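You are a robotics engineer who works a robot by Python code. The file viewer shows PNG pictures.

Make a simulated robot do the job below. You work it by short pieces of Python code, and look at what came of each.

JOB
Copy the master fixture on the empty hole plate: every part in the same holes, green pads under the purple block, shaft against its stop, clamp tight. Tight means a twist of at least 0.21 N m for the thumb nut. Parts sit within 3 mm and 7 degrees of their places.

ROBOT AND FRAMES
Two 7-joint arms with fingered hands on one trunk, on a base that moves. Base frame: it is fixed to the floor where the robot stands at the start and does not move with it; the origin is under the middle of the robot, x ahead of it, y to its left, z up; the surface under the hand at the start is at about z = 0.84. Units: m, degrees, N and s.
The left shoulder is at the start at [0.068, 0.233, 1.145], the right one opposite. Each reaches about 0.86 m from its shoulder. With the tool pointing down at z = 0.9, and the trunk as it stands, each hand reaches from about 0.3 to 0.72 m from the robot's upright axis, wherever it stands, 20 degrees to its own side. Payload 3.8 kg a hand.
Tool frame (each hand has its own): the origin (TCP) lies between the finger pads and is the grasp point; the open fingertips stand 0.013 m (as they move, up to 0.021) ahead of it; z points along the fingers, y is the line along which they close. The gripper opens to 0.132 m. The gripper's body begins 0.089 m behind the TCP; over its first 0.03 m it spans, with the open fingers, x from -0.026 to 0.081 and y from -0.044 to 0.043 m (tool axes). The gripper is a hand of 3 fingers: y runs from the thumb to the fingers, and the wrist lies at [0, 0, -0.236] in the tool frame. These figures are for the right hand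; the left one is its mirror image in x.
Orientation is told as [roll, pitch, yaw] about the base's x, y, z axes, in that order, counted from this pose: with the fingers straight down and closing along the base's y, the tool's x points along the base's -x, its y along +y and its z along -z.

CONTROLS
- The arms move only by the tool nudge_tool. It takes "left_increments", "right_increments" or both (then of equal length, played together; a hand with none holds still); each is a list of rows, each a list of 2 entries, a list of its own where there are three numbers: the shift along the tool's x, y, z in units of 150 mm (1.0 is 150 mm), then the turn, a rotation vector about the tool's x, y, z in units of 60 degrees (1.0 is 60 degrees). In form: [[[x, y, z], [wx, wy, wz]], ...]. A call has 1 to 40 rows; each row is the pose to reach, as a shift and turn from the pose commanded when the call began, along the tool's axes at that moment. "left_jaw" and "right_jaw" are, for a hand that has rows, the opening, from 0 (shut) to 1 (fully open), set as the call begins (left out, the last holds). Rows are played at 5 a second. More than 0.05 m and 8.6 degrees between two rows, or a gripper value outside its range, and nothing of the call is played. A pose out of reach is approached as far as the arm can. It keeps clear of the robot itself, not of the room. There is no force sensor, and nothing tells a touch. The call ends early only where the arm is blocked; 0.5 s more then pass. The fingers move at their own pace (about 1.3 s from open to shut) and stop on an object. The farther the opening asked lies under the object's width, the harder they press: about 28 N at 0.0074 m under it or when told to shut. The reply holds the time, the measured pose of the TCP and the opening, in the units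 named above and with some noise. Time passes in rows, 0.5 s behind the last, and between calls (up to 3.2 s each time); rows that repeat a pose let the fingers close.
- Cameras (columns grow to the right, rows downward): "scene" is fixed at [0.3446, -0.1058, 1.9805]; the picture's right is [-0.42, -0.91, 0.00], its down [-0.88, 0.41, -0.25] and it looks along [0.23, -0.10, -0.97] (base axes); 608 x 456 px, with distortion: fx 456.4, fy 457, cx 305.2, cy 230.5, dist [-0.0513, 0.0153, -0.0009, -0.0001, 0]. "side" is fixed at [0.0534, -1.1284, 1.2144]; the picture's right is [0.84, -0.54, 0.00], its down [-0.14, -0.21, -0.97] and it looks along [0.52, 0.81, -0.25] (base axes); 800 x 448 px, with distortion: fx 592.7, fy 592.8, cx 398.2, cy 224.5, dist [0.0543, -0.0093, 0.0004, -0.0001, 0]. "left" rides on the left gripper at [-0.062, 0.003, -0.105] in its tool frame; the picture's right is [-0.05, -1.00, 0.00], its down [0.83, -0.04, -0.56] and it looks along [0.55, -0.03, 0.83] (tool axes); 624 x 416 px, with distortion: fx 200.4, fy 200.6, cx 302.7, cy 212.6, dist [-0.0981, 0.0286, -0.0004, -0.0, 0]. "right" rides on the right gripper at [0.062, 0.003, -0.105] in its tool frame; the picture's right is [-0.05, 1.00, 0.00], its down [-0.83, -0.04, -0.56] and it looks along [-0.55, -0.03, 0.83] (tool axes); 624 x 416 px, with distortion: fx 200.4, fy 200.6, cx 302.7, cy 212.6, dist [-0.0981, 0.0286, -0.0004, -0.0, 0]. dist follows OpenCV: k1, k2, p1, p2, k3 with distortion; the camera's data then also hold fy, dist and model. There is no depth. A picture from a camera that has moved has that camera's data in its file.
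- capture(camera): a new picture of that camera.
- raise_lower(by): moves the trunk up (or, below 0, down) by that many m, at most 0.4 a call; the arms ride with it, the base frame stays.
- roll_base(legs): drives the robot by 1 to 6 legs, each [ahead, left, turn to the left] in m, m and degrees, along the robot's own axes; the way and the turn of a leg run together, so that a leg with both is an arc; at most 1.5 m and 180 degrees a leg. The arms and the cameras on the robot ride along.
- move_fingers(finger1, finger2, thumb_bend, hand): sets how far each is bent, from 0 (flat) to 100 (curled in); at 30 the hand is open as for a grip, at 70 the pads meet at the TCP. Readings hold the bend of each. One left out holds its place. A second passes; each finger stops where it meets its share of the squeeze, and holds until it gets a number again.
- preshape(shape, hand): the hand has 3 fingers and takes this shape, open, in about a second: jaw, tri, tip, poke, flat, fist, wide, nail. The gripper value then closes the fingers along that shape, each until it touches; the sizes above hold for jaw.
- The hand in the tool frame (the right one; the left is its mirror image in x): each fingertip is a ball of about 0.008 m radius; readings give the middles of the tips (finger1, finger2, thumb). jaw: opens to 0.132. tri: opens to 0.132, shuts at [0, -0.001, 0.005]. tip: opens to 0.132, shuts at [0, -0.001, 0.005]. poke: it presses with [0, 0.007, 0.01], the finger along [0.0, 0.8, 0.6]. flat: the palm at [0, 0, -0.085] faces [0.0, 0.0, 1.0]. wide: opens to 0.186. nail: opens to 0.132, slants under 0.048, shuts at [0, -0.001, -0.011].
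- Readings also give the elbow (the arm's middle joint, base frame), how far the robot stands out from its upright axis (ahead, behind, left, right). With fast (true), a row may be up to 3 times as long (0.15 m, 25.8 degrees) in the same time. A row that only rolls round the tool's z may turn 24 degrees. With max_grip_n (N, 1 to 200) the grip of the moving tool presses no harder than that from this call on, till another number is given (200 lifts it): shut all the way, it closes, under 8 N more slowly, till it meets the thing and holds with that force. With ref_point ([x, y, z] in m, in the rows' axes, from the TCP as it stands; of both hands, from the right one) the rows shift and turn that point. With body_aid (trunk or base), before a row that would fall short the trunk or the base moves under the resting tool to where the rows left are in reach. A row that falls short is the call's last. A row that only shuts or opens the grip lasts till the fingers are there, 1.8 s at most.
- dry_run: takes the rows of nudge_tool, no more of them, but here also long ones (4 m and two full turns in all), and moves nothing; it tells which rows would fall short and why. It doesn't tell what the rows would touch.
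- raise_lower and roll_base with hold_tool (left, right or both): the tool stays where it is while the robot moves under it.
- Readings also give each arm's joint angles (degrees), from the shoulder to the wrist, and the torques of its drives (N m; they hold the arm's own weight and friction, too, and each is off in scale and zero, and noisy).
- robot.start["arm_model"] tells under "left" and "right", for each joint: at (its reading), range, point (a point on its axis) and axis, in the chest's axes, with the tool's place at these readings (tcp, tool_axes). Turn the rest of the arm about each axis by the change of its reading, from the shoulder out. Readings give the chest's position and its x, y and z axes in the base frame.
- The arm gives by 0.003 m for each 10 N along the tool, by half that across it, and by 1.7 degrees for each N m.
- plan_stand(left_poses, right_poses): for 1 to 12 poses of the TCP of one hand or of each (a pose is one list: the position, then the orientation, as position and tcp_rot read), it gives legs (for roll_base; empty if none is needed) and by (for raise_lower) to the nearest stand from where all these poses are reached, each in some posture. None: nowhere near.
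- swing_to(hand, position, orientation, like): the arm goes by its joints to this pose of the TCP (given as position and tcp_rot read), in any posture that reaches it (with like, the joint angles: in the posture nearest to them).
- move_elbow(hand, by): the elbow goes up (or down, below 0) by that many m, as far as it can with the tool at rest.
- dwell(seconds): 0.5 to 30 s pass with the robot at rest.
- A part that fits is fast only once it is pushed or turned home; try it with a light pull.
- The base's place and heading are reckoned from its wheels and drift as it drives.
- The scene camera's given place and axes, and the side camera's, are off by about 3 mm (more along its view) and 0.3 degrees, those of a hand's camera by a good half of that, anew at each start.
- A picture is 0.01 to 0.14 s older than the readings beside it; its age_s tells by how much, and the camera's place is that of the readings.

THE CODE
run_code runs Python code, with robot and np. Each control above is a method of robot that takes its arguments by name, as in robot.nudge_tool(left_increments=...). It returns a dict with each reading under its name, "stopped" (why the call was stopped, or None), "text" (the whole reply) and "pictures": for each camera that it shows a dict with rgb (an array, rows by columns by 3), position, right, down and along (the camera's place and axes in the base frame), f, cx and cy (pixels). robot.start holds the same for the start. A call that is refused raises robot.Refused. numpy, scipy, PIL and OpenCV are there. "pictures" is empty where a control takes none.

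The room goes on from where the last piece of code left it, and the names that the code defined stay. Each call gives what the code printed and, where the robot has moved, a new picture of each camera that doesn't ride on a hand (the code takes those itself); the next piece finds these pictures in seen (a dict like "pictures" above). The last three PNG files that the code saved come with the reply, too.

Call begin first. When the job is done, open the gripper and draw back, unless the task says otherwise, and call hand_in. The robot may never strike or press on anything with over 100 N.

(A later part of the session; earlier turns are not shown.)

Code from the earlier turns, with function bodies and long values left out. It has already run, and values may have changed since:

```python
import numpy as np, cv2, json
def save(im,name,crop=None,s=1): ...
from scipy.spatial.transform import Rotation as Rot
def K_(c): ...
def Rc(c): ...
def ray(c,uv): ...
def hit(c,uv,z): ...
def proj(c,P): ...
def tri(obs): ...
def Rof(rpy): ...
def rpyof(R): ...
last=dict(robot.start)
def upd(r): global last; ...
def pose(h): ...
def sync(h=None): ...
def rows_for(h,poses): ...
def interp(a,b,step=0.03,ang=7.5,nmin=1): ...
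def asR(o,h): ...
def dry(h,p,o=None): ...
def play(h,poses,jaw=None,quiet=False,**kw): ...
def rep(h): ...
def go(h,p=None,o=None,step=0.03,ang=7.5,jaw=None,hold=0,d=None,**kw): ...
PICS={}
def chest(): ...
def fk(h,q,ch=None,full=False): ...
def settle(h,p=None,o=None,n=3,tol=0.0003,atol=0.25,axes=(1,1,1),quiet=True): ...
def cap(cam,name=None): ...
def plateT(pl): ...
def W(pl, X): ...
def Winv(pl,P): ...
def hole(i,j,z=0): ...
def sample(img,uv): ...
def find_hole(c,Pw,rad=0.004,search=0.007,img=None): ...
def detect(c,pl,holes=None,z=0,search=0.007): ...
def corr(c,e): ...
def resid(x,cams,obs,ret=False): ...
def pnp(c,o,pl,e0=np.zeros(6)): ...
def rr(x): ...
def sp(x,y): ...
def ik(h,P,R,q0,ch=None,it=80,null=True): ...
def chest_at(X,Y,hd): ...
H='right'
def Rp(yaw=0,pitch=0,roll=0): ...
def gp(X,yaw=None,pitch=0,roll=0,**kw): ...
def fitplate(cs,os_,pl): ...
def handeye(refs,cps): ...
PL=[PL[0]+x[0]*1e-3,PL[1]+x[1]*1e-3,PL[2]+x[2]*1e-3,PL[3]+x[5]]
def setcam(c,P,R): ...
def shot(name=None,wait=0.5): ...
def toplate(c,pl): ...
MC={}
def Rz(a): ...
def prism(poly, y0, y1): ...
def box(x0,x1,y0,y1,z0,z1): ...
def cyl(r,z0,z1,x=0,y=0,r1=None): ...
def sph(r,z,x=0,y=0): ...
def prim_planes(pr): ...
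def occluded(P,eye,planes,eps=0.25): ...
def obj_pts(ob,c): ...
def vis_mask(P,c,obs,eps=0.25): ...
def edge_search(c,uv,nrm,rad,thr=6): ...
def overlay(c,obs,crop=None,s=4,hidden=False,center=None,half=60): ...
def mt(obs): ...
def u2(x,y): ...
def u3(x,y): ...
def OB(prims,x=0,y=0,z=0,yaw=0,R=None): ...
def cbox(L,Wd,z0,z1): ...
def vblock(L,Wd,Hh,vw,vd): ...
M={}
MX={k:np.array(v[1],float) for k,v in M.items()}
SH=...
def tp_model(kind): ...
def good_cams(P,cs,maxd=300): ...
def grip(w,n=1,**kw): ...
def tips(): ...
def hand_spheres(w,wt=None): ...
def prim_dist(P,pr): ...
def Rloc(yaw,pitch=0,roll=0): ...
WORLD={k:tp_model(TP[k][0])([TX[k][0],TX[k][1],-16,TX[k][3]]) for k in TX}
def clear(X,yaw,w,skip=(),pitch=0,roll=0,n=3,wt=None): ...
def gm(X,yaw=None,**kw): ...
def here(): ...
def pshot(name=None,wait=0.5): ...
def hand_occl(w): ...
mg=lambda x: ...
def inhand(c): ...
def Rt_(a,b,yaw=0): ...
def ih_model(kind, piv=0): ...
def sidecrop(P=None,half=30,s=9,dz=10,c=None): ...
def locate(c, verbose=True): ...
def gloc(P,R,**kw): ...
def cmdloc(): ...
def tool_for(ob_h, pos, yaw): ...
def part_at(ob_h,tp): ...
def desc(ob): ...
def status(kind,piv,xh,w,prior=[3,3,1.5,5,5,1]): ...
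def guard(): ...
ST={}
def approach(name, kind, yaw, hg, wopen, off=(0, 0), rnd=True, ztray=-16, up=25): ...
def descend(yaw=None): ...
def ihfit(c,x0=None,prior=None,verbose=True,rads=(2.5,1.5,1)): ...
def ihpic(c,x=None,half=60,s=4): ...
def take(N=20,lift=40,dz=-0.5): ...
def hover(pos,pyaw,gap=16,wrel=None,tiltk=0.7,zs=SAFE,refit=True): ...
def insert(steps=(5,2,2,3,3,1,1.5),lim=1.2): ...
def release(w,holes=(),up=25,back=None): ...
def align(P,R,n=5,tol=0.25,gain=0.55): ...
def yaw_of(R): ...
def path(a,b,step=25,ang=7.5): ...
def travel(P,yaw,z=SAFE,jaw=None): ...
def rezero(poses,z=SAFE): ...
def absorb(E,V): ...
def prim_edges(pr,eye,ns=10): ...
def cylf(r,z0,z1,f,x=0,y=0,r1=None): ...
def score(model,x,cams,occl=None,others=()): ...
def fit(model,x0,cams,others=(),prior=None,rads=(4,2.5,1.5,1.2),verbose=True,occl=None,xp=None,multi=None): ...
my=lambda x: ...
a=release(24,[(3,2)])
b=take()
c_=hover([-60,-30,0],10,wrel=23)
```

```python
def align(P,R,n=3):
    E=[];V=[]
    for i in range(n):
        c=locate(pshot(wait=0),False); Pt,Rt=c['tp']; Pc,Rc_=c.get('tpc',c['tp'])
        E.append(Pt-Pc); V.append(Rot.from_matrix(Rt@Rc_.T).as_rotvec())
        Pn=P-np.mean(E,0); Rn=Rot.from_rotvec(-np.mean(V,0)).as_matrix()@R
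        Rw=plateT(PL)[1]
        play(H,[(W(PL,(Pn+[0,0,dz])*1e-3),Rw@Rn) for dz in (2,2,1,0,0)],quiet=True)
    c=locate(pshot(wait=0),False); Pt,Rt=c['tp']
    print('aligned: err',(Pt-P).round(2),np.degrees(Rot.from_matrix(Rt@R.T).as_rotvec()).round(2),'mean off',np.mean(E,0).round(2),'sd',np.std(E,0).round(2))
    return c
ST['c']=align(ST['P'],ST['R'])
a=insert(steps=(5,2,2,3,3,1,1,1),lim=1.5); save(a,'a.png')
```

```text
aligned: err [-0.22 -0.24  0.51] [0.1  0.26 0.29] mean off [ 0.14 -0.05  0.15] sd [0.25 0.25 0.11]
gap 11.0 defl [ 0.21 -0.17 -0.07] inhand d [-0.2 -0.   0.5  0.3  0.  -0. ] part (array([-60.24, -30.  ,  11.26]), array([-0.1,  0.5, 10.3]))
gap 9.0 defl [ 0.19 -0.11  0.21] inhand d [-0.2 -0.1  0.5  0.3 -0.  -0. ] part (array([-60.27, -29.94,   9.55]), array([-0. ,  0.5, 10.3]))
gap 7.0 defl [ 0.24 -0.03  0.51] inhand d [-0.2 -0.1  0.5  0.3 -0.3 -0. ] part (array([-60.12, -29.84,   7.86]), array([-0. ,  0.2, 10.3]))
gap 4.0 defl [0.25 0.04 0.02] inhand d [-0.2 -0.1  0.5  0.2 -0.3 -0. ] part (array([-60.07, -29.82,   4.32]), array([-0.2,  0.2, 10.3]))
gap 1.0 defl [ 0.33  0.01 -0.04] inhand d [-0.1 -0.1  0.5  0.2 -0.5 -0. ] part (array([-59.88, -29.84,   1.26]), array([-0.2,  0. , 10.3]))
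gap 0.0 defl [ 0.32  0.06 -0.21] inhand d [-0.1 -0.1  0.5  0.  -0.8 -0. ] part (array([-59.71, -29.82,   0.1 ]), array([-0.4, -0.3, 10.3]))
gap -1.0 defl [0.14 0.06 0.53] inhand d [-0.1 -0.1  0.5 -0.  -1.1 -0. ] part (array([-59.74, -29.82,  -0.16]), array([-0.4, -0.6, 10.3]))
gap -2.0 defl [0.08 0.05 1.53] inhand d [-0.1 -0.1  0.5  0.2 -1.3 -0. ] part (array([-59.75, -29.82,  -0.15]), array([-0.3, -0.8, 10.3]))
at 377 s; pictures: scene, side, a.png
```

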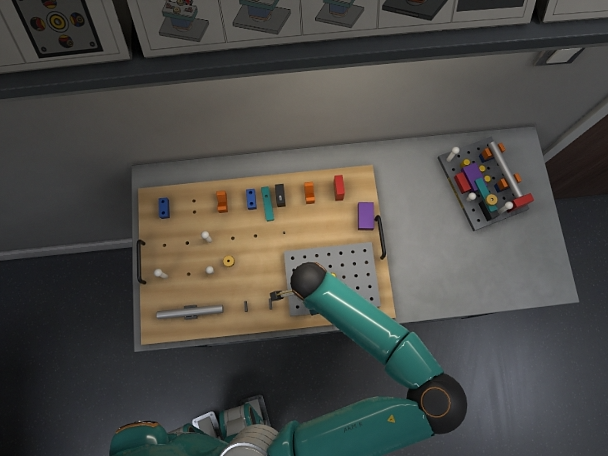

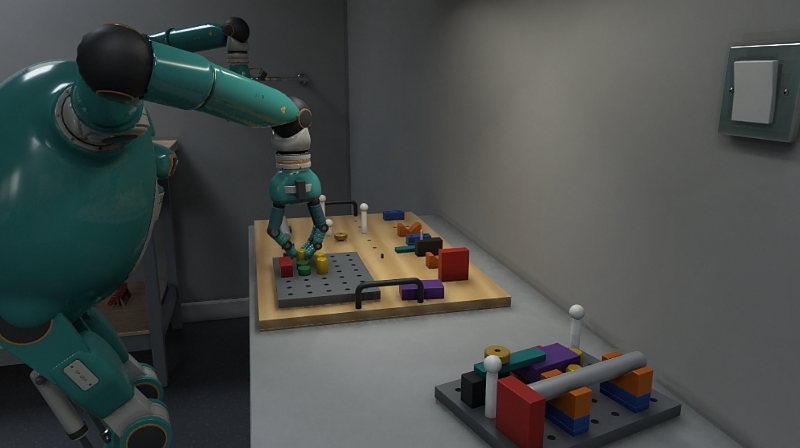

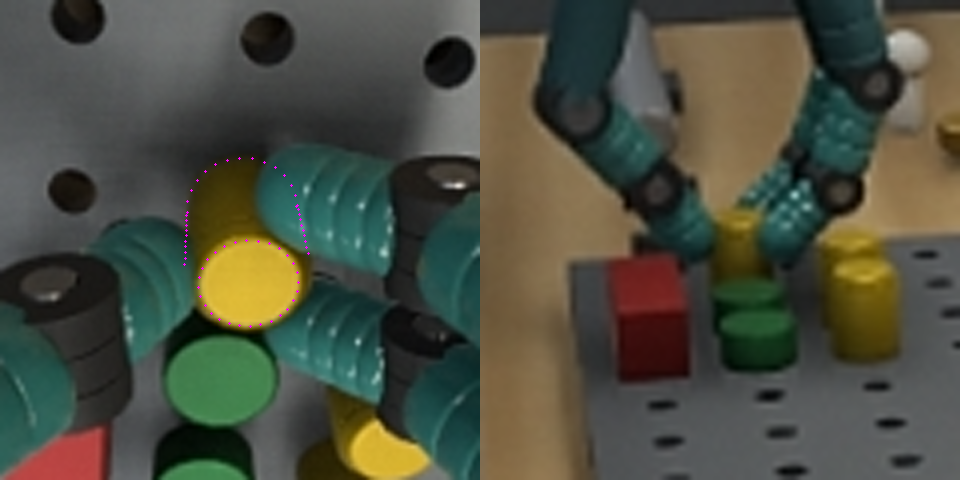

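```python
a=release(23,[(1,1)])
SH['purple']=[cbox(68,38.4,0,19.8)]
for s in (10,12,14,16): print(s,clear([-15+s,-30,32.5],0,65),clear([-15+s,-30,32.5],0,76))
b=approach('purple','purple',-97.5,16,82,rnd=False,up=35); 
save(np.hstack([a]),'a.png'); save(overlay(ST['c'],[ST['m'](ST['x']),WORLD['handleR']],(180,60,440,300),4),'b.png')
```

```text
open 0.0223
locate n 19 mad 0.02 true [-59.49 -33.27  50.34] true-cmd [ 0.3  -0.19  0.43] [0.03 0.28 0.3 ]
[-61.06 -30.09   2.03  10.01] n 61 mad 0.15 inl 0.90
10 [(1.4, 'y3'), (3.8, 'redlow'), (6.0, 'y2')] [(-2.2, 'y3'), (7.2, 'redlow'), (9.8, 'y2')]
12 [(2.7, 'y3'), (2.9, 'redlow'), (4.8, 'y2')] [(-0.9, 'y3'), (5.8, 'redlow'), (8.4, 'y2')]
14 [(2.5, 'redlow'), (3.7, 'y2'), (4.1, 'y3')] [(0.5, 'y3'), (4.5, 'redlow'), (7.0, 'y2')]
16 [(2.3, 'redlow'), (2.7, 'y2'), (5.6, 'y3')] [(1.9, 'y3'), (3.5, 'redlow'), (5.7, 'y2')]
clear [(7.9, 'plate'), (8.0, 'tray'), (21.8, 'handleR')] own [(6.7, 'purple')]
[106.83 147.59  78.56] n 6 mad 0.09 inl 1.00
at 387 s; pictures: scene, side, a.png, b.png
```

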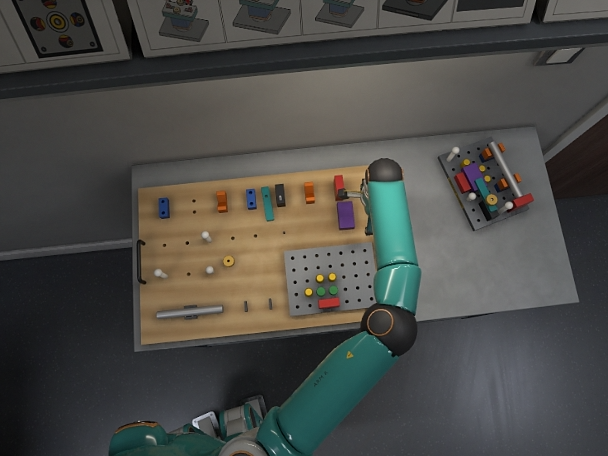

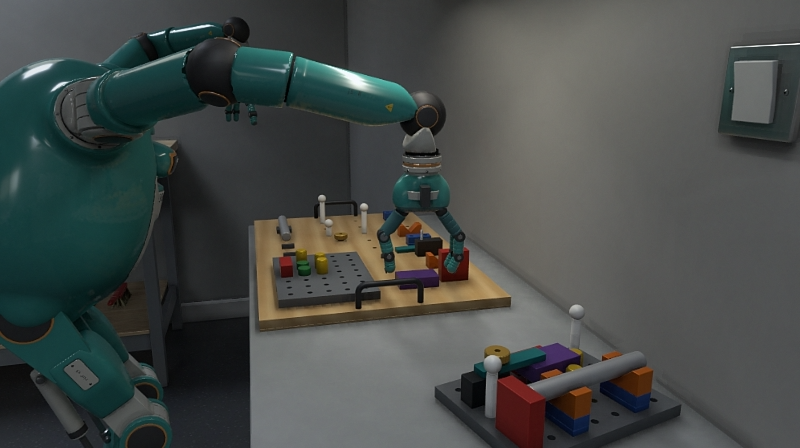

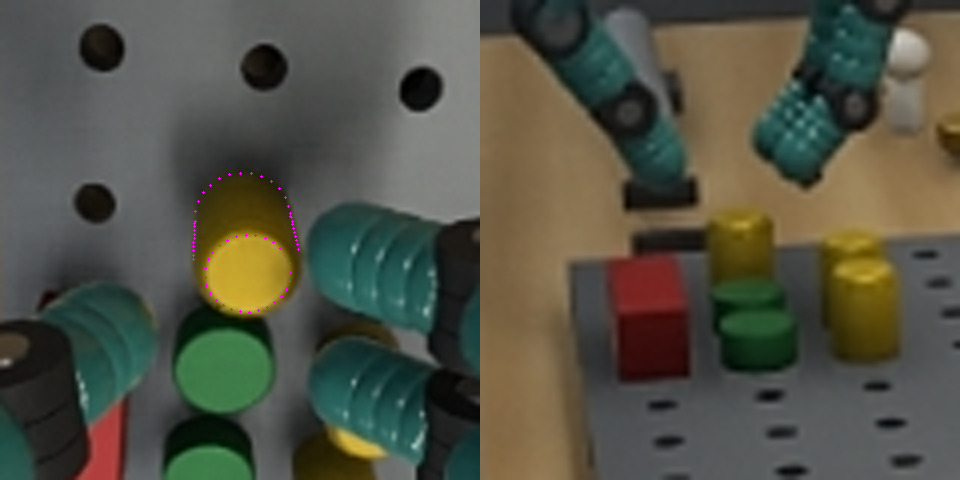

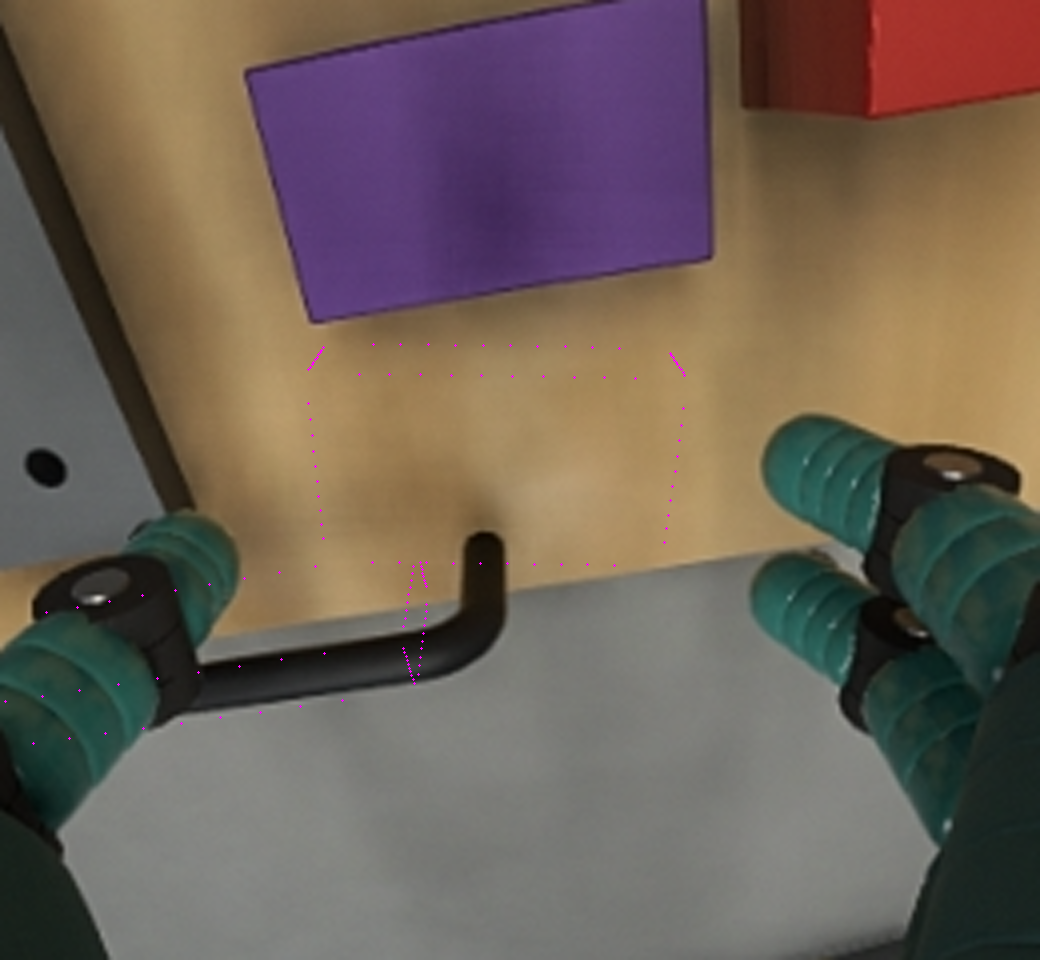

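```python
s_now=cap('scene'); d=np.abs(s_now['rgb'].astype(int)-PICS['scene1']['rgb'].astype(int)).sum(2)
print(Winv(PL,hit(s_now,(346,215),0.877))-Winv(PL,hit(s_now,(366,215),0.877)))
WORLD['handleR']=OB([box(128,140,35,145,-16,20)])
travel([58,150,70],0,jaw=54/132); c=pshot()
m=lambda x:OB(SH['purple'],x[0],x[1],-16,x[2])
c0=ST['c']; P=[hit(c0,(180+u/4,60+v/4),0.004)*1000 for u,v in ((247,71),(314,322),(712,258))]; print(P)
ctr=(P[0]+P[2])/2; yw=np.degrees(np.arctan2(*(P[2]-P[1])[1::-1])); print(ctr,yw)
x=fit(m,[ctr[0],ctr[1],yw],[c,c0],rads=(3,2,1.2)); WORLD['purple']=m(x)
save(overlay(c,[v for k,v in WORLD.items() if k not in('tray',)],(100,0,520,320),3),'a.png')
```

```text
[-0.0502  0.0048  0.    ]
[array([ 34.9713, 123.3223,   4.    ]), array([ 73.1169, 122.4987,   4.    ]), array([ 74.9959, 190.2964,   4.    ])]
[ 54.9836 156.8093   4.    ] 88.4124321247501
[ 54.95 155.82  88.11] n 112 mad 0.24 inl 0.80
at 392 s; pictures: scene, side, a.png
```

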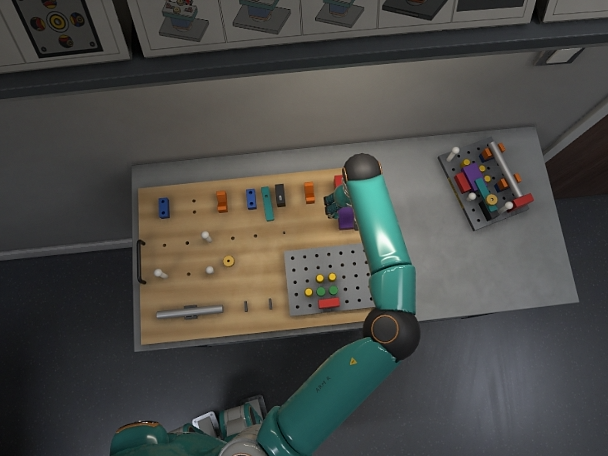

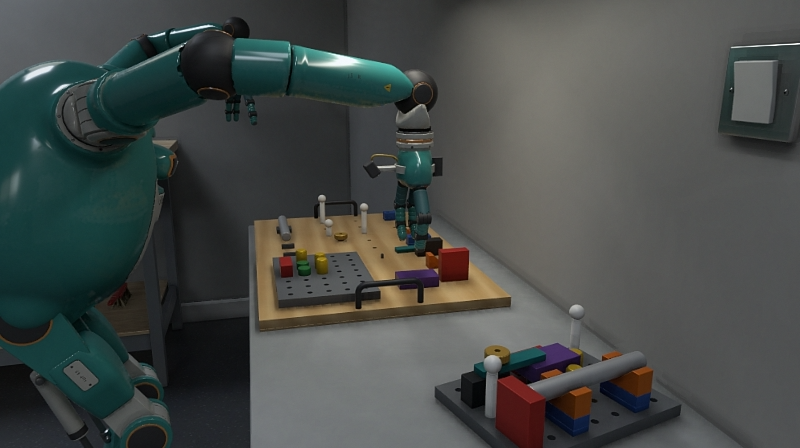

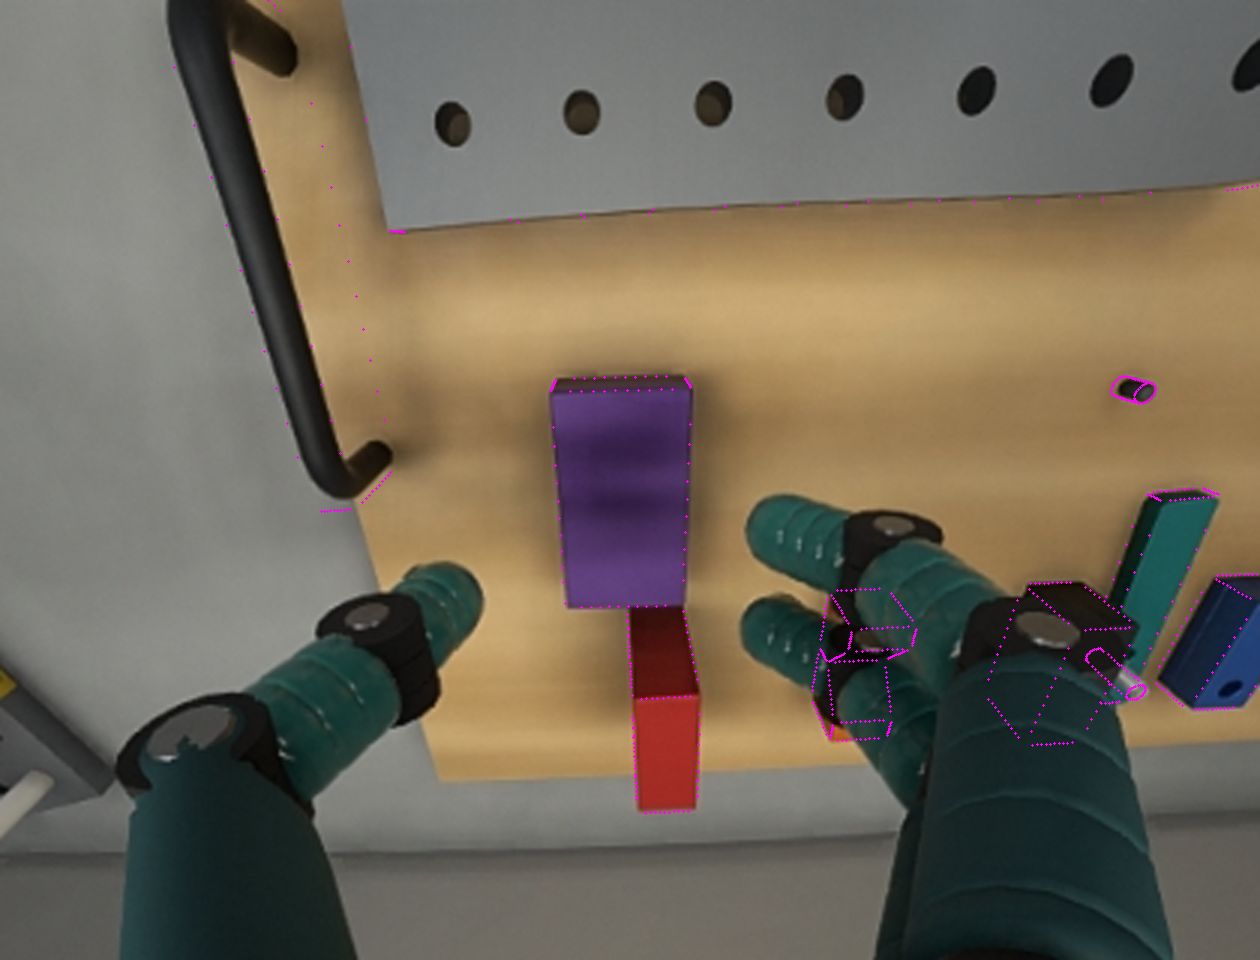

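```python
_approach=approach
def approach(*a,**k):
    im=_approach(*a,**k); s=score(ST['m'],ST['x'],[ST['c']],hand_occl(ST['wopen'])); print('score %.2f'%s)
    if s<0.35: save(im,'a.png'); raise Exception('poor fit: part may have moved')
    return im
a=approach('purple','purple',-1.9,16.5,52,off=(0,0.3),rnd=False,up=30); b=descend(ST['x'][2]-90); save(np.hstack([a,b]),'a.png')
assert np.linalg.norm(ST['xh'][:2]-[0,0.3])<1.2
b=take(N=14); save(np.hstack([b,sidecrop(half=40,s=6)]),'b.png')
```

```text
clear [(8.5, 'tray'), (15.3, 'handleR'), (26.4, 'redtall')] own [(6.2, 'purple')]
[ 54.74 155.99  88.64] n 70 mad 0.22 inl 0.87
score 0.69
[ 54.77 155.63  88.55] n 68 mad 0.14 inl 0.94
before grip [ -0.36   0.26 -21.     0.     0.    -0.09]
open 0.0345 [60.0, 60.0, 59.0]
[ -0.27  -0.22 -21.31  -0.1    0.27  -0.43] n 66 mad 0.13 inl 0.98
open 0.0345 [60.0, 60.0, 59.0]
at 402 s; pictures: scene, side, a.png, b.png
```

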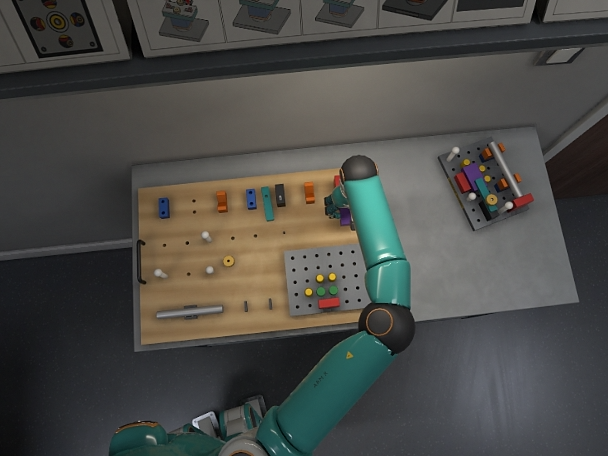

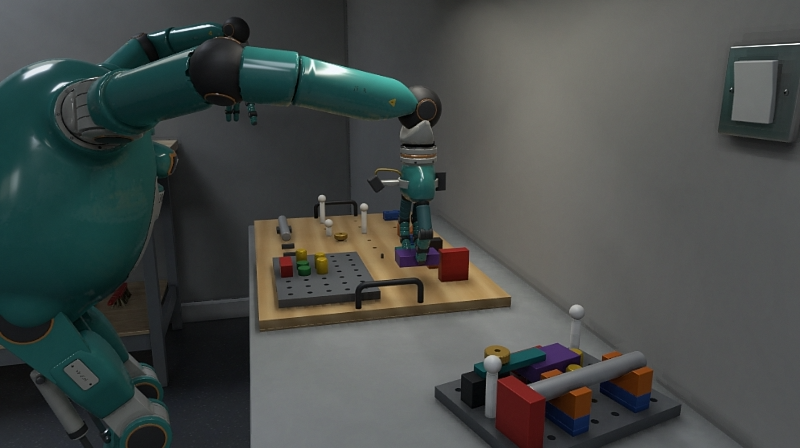

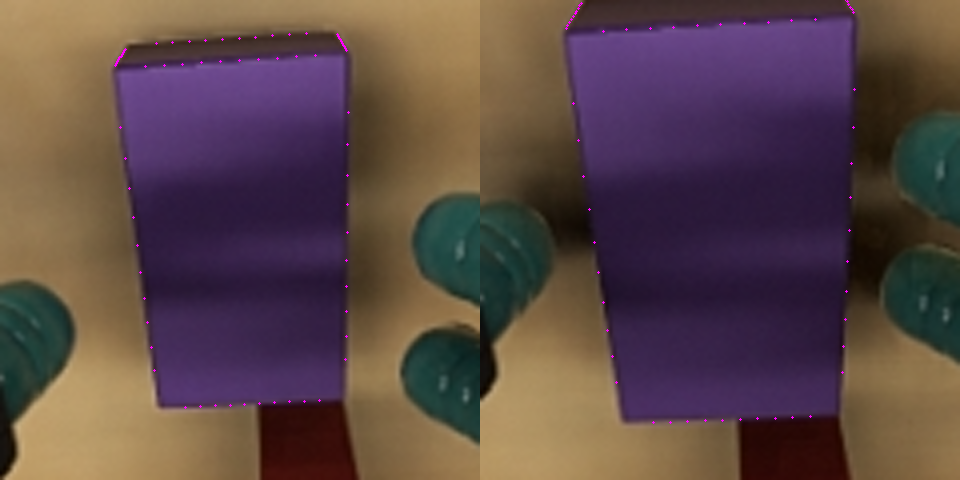

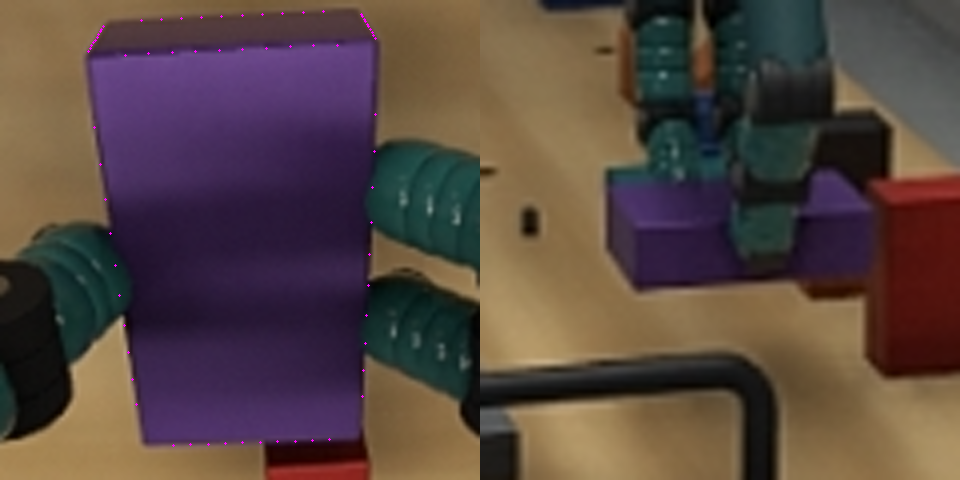

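```python
ST['pin']=0
b=hover([-14.4,-30,12],180,gap=19,wrel=43,tiltk=1.0); save(b,'a.png')
c=ST['c']; save(overlay(c,[WORLD[k] for k in ('y1','y2','y3','redlow')]+[part_at(ih_model('purple',16.5)(ST['xh']),c['tp'])],(170,60,450,300),4),'b.png')
```

```text
tool yaw 90.4 clear closed [(-1.9, 'y1'), (-1.6, 'y2'), (-0.9, 'redlow')] open [(-2.1, 'y1'), (-1.8, 'y2'), (-0.9, 'redlow')]
[ -0.42  -0.13 -21.34   0.25  -0.26  -0.24] n 62 mad 0.13 inl 0.90
aligned: err [0.4  0.45 0.32] [ 0.27 -0.18 -0.36] mean off [ 0.1  -0.02  0.17] sd [0.23 0.06 0.21]
part (array([-13.93, -29.45,  31.33]), array([ -0.3,   0.2, 179.6]))
at 412 s; pictures: scene, side, a.png, b.png
```

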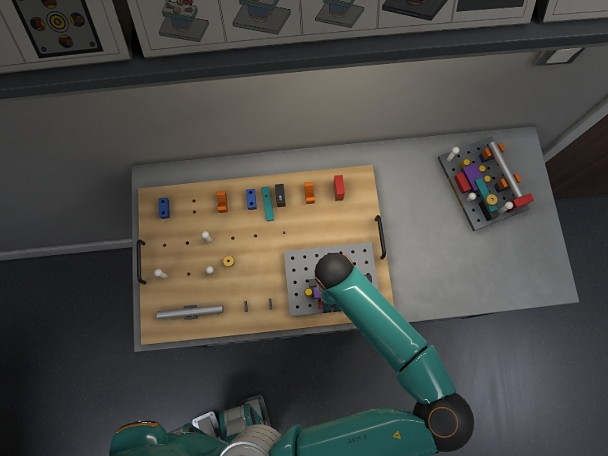

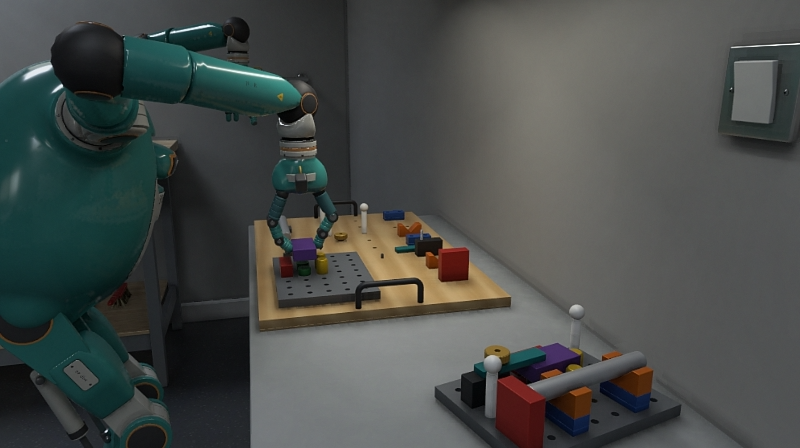

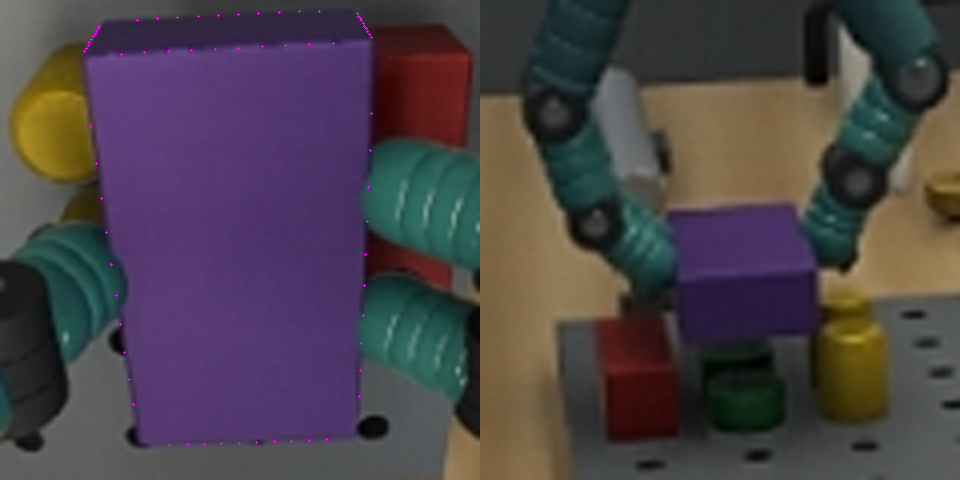

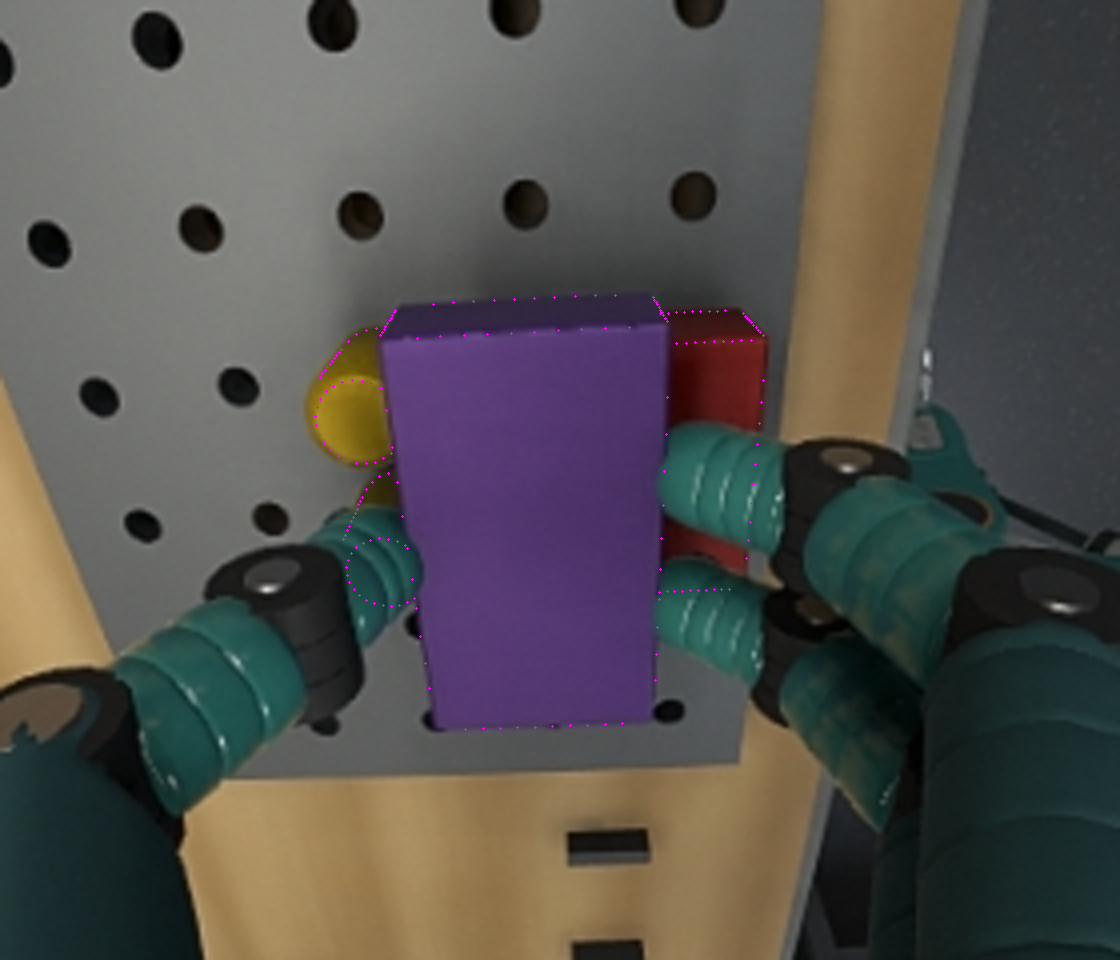

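```python
a=insert(steps=(4,2,2,2,2,2,2,1),lim=1.2); save(a,'a.png')
```

```text
gap 15.0 defl [ 0.6  -0.39  0.11] inhand d [-0.  -0.  -0.2  0.4 -0.4  0.3] part (array([-13.92, -30.33,  26.74]), array([  0.1,  -0.2, 179.9]))
gap 13.0 defl [ 0.68 -0.32  0.47] inhand d [-0.   0.  -0.3 -0.6 -0.4 -0.2] part (array([-13.88, -30.06,  24.99]), array([ -0.8,  -0.3, 179.5]))
gap 11.0 defl [ 0.45 -0.23  0.35] inhand d [-0.   0.1 -0.3 -0.7 -0.4 -0.2] part (array([-14.1 , -29.98,  22.92]), array([ -0.9,  -0.3, 179.5]))
gap 9.0 defl [ 0.07 -0.25  0.45] inhand d [-0.   0.1 -0.3 -0.2 -0.4  0.2] part (array([-14.5 , -30.15,  20.97]), array([ -0.5,  -0.3, 179.9]))
gap 7.0 defl [ 0.09 -0.04 -0.15] inhand d [-0.   0.1 -0.3 -0.6 -0.4 -0.1] part (array([-14.45, -29.83,  18.44]), array([ -0.9,  -0.3, 179.6]))
gap 5.0 defl [0.14 0.01 0.11] inhand d [-0.   0.1 -0.2 -0.5 -0.4 -0.1] part (array([-14.38, -29.8 ,  16.73]), array([ -0.8,  -0.3, 179.6]))
gap 3.0 defl [0.09 0.   0.59] inhand d [-0.  -0.1 -0.3 -0.5 -0.7 -0.4] part (array([-14.54, -29.68,  15.18]), array([ -0.8,  -0.7, 179.2]))
gap 2.0 defl [ 0.05 -0.05  1.44] inhand d [-0.  -0.1 -0.2 -0.5 -0.9 -0.3] part (array([-14.64, -29.74,  15.03]), array([ -0.7,  -0.8, 179.4]))
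BLOCKED
at 419 s; pictures: scene, side, a.png
```

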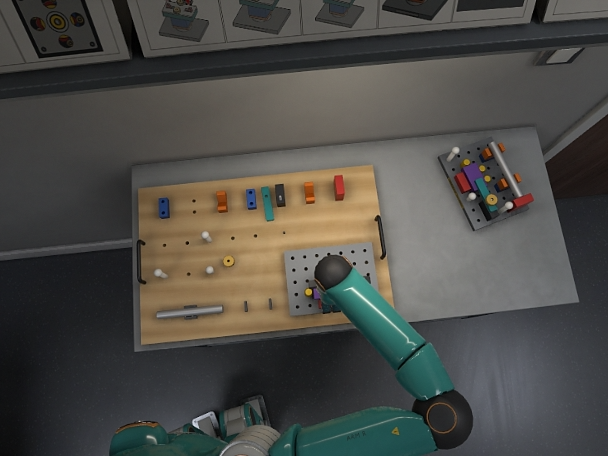

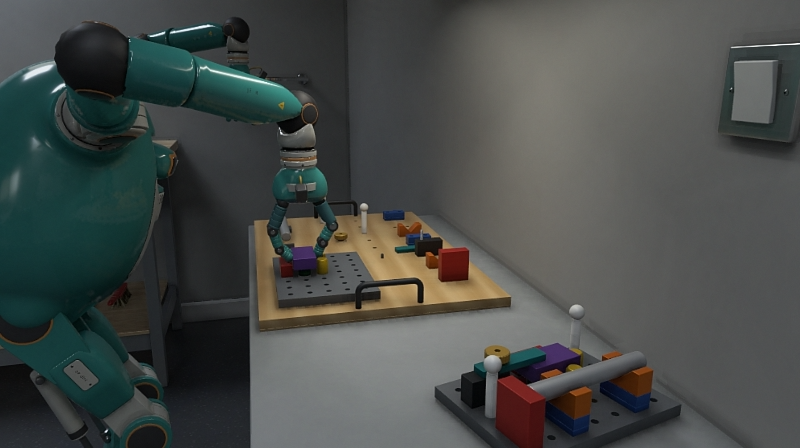

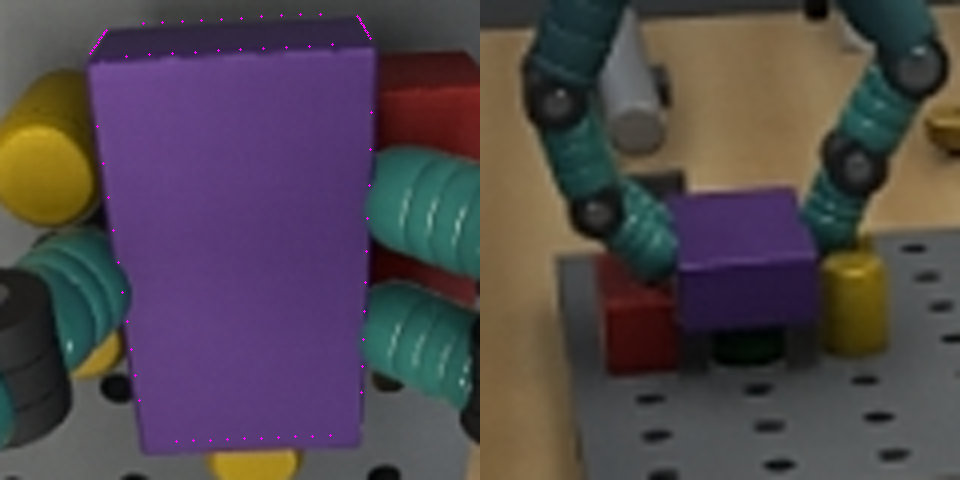

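```python
go(H,d=[0,0,0.0017],quiet=True,hold=1); grip(0.0375,4); print(last[H+'_opening'])
a=release(43,[],back=0); save(a,'a.png')
```

```text
0.037
open 0.0439
locate n 19 mad 0.04 true [-15.02 -30.44  61.91] true-cmd [-0.18 -0.28  0.05] [ 0.15 -0.18 -0.21]
[-14.79 -29.75  11.56 179.75] n 68 mad 0.16 inl 0.91
at 424 s; pictures: scene, side, a.png
```

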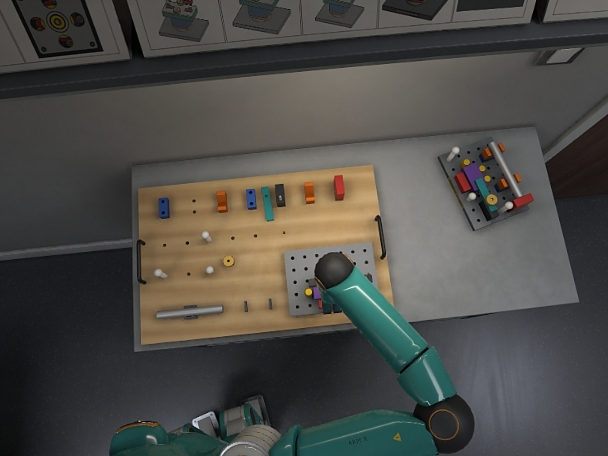

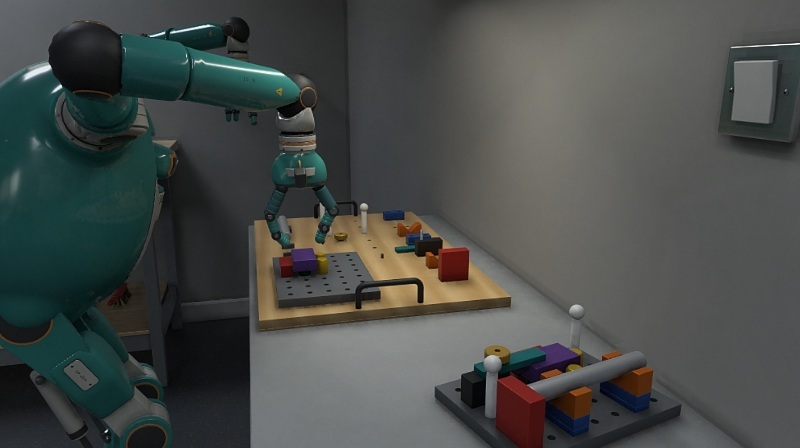

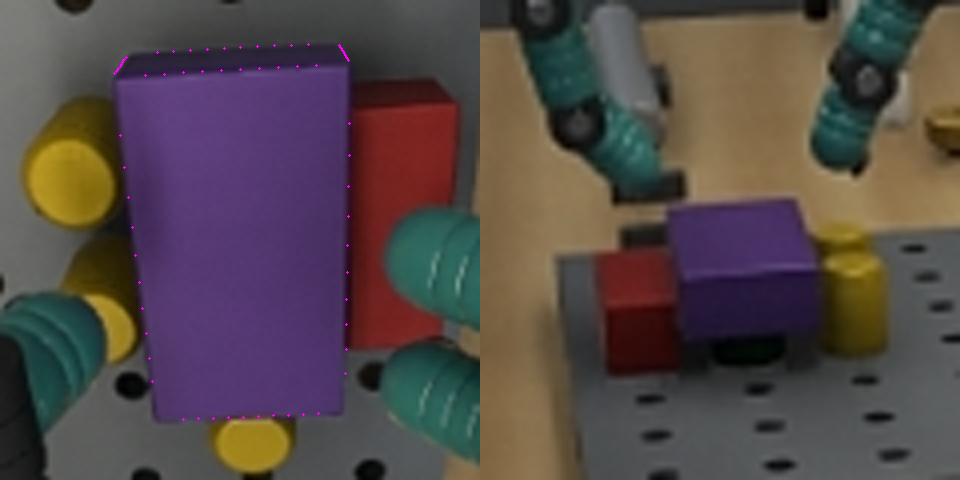

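```python
ST['pin']=10
SH['short']=[cylf(5.9,0,21.5,5),sph(9.3,28.3)]; SH['tall']=[cylf(5.9,0,53,5),sph(9.4,60)]
for yw in (60,75,90,105,-90,-45,0,-135,-180):
    off=(Rz(yw+90)@[0.5,3.5,0]); print(yw,clear([30-off[0],-60-off[1],32.8],yw,13),clear([30-off[0],-60-off[1],32.8],yw,25))
a=approach('sh','short',0,28,30,off=(0,2.8))
x=fit(lambda x:OB([cylf(x[2],0,21.5,5),sph(x[3],x[4])],x[0],x[1],-16),[*ST['x'],6,9.3,28.3],[ST['c']],rads=(2,1.2,1))
save(np.hstack([a,overlay(ST['c'],[],center=[*ST['x'],0],half=30,s=8)]),'a.png')
```

```text
60 [(0.3, 'redlow'), (6.3, 'purple'), (20.3, 'plate')] [(-1.1, 'redlow'), (11.5, 'purple'), (20.3, 'plate')]
75 [(1.3, 'redlow'), (7.7, 'purple'), (20.3, 'plate')] [(0.9, 'redlow'), (9.2, 'purple'), (20.3, 'plate')]
90 [(2.4, 'purple'), (3.1, 'redlow'), (19.2, 'g1')] [(2.4, 'purple'), (5.1, 'redlow'), (18.0, 'g1')]
105 [(-3.3, 'purple'), (6.2, 'redlow'), (16.0, 'g1')] [(-4.5, 'purple'), (9.8, 'redlow'), (13.6, 'g1')]
-90 [(-8.8, 'purple'), (2.3, 'redlow'), (14.3, 'g1')] [(-10.1, 'purple'), (4.4, 'redlow'), (11.8, 'g1')]
-45 [(-1.0, 'purple'), (-0.3, 'redlow'), (19.9, 'g1')] [(-4.3, 'purple'), (-1.4, 'redlow'), (15.8, 'g1')]
0 [(-8.8, 'purple'), (3.8, 'redlow'), (14.8, 'g1')] [(-8.7, 'purple'), (-0.2, 'redlow'), (12.2, 'g1')]
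-135 [(1.1, 'purple'), (2.0, 'redlow'), (18.6, 'g1')] [(2.1, 'redlow'), (5.4, 'purple'), (20.3, 'plate')]
-180 [(-1.1, 'redlow'), (1.8, 'purple'), (18.5, 'g1')] [(-1.4, 'redlow'), (1.8, 'purple'), (17.2, 'g1')]
clear [(10.2, 'nut'), (20.0, 'tray'), (47.4, 'tB')] own [(5.7, 'sh')]
[-294.14   49.59] n 54 mad 0.14 inl 0.87
score 0.46
[-294.12   50.66    6.15    9.62   25.49] n 51 mad 0.08 inl 1.00
at 430 s; pictures: scene, side, a.png
```

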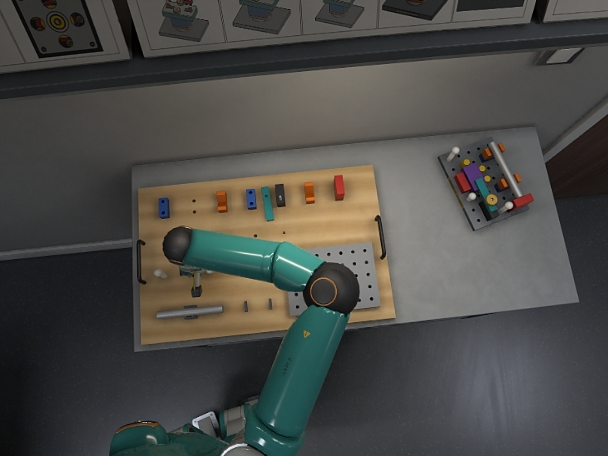

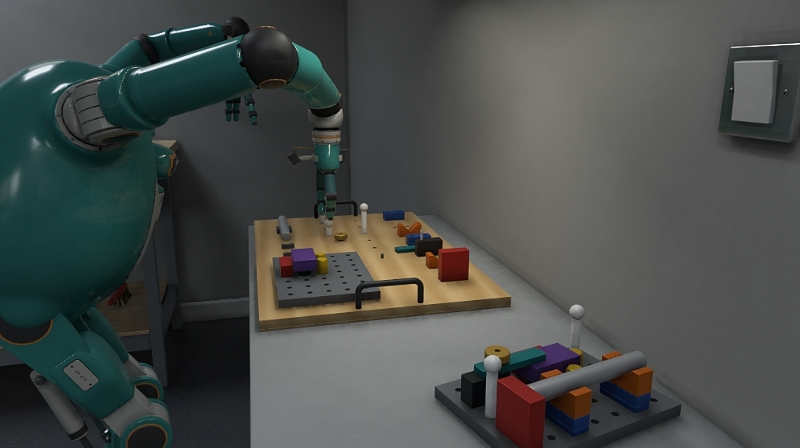

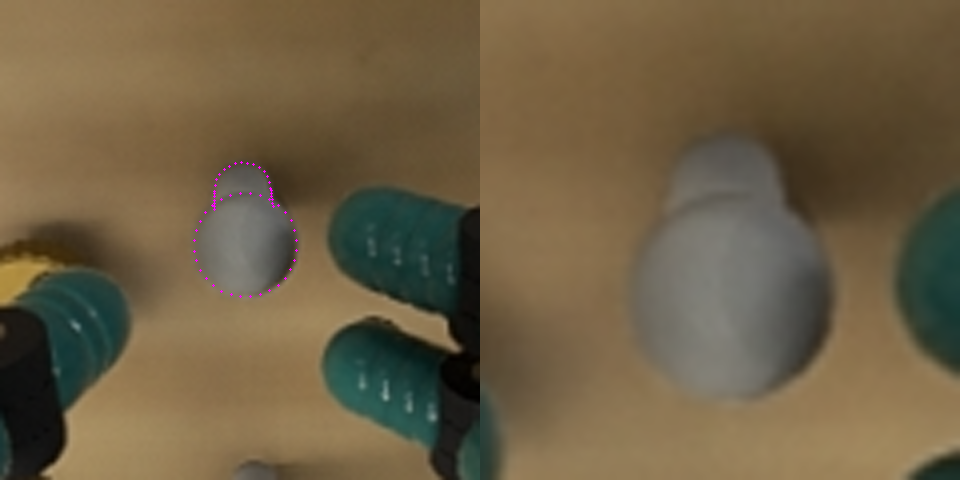

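```python
c1=ST['c']; h0=here()
travel([h0[0],h0[1],62],-100,z=62); c2=pshot()
travel([h0[0],h0[1],62],-180,z=62); c3=pshot()
travel([h0[0],h0[1],62],0,z=62); gm(h0,0,step=0.01,hold=1,quiet=True)
mp=lambda x:OB([cylf(x[2],0,21.5,5),sph(x[3],x[4],x[5],x[6])],x[0],x[1],-16)
x=fit(mp,[-294,50.5,6,9.5,27,0,0],[c1,c2,c3],rads=(2,1.2,1))
for k,pos,hh in (('p3',(30,-60),28),('p1',(90,0),60),('p2',(-90,-60),60)):
    fit(lambda x:OB([cylf(x[2],0,hh-7,5),sph(x[3],x[4])],x[0],x[1],0),[*pos,6,9.5,hh],[MC[k_] for k_ in ('m2','m3','m4','m5','m6')],others=[M[j][0](MX[j]) for j in M if j!=k],rads=(2,1.2,1))
save(np.hstack([overlay(c,[mp(x)],center=[*x[:2],0],half=30,s=7) for c in (c1,c2,c3)]),'a.png')
```

```text
[-294.38   50.2     6.      9.28   27.01    0.05   -0.1 ] n 151 mad 0.20 inl 0.89
[ 29.95 -60.03   5.83   9.25  28.47] n 235 mad 0.17 inl 0.85
[89.94 -0.04  6.    9.38 60.14] n 252 mad 0.15 inl 0.88
[-90.64 -59.96   5.93   9.46  59.63] n 243 mad 0.22 inl 0.87
at 443 s; pictures: scene, side, a.png
```

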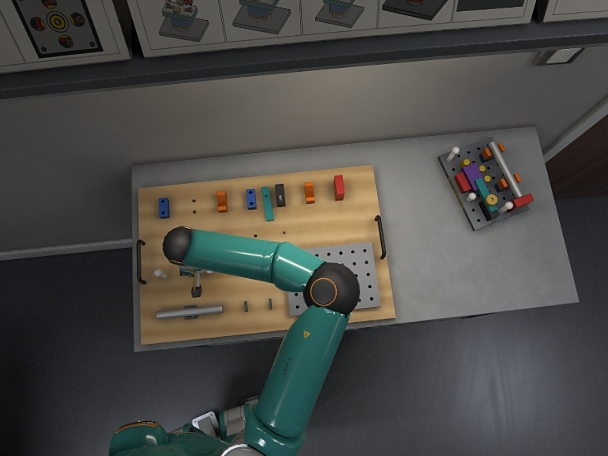

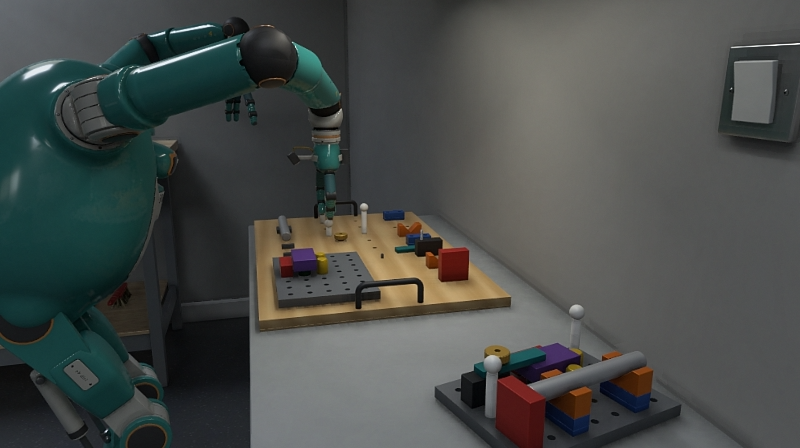

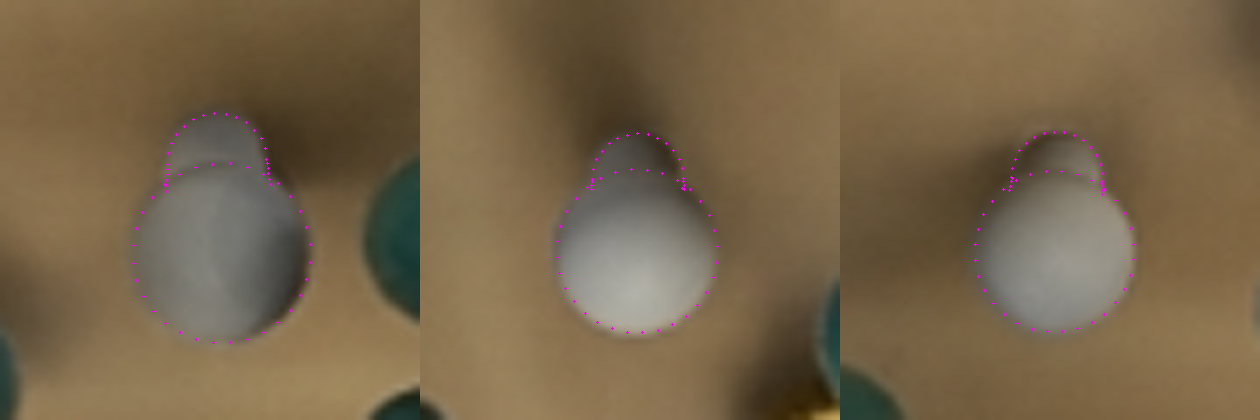

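```python
SH['short']=[cylf(6,0,21,5),sph(9.35,27.7)]
ST['hg']=27.2; ST['z']=-16+27.2+4.5; ST['x']=np.array([-294.3,50.1])
a=descend(); assert np.linalg.norm(ST['xh'][:2]-[0,2.8])<1.2
b=take(N=16); save(np.hstack([a,b,sidecrop(half=40,s=6)]),'a.png')
```

```text
[-294.05   50.11] n 58 mad 0.11 inl 0.95
before grip [  0.01   2.55 -31.7    0.     0.     0.  ]
open 0.0106 [68.0, 68.0, 67.0]
[  1.12   2.18 -32.11   1.82   1.33  -0.  ] n 36 mad 0.14 inl 0.92
open 0.0103 [68.0, 68.0, 67.0]
at 452 s; pictures: scene, side, a.png
```

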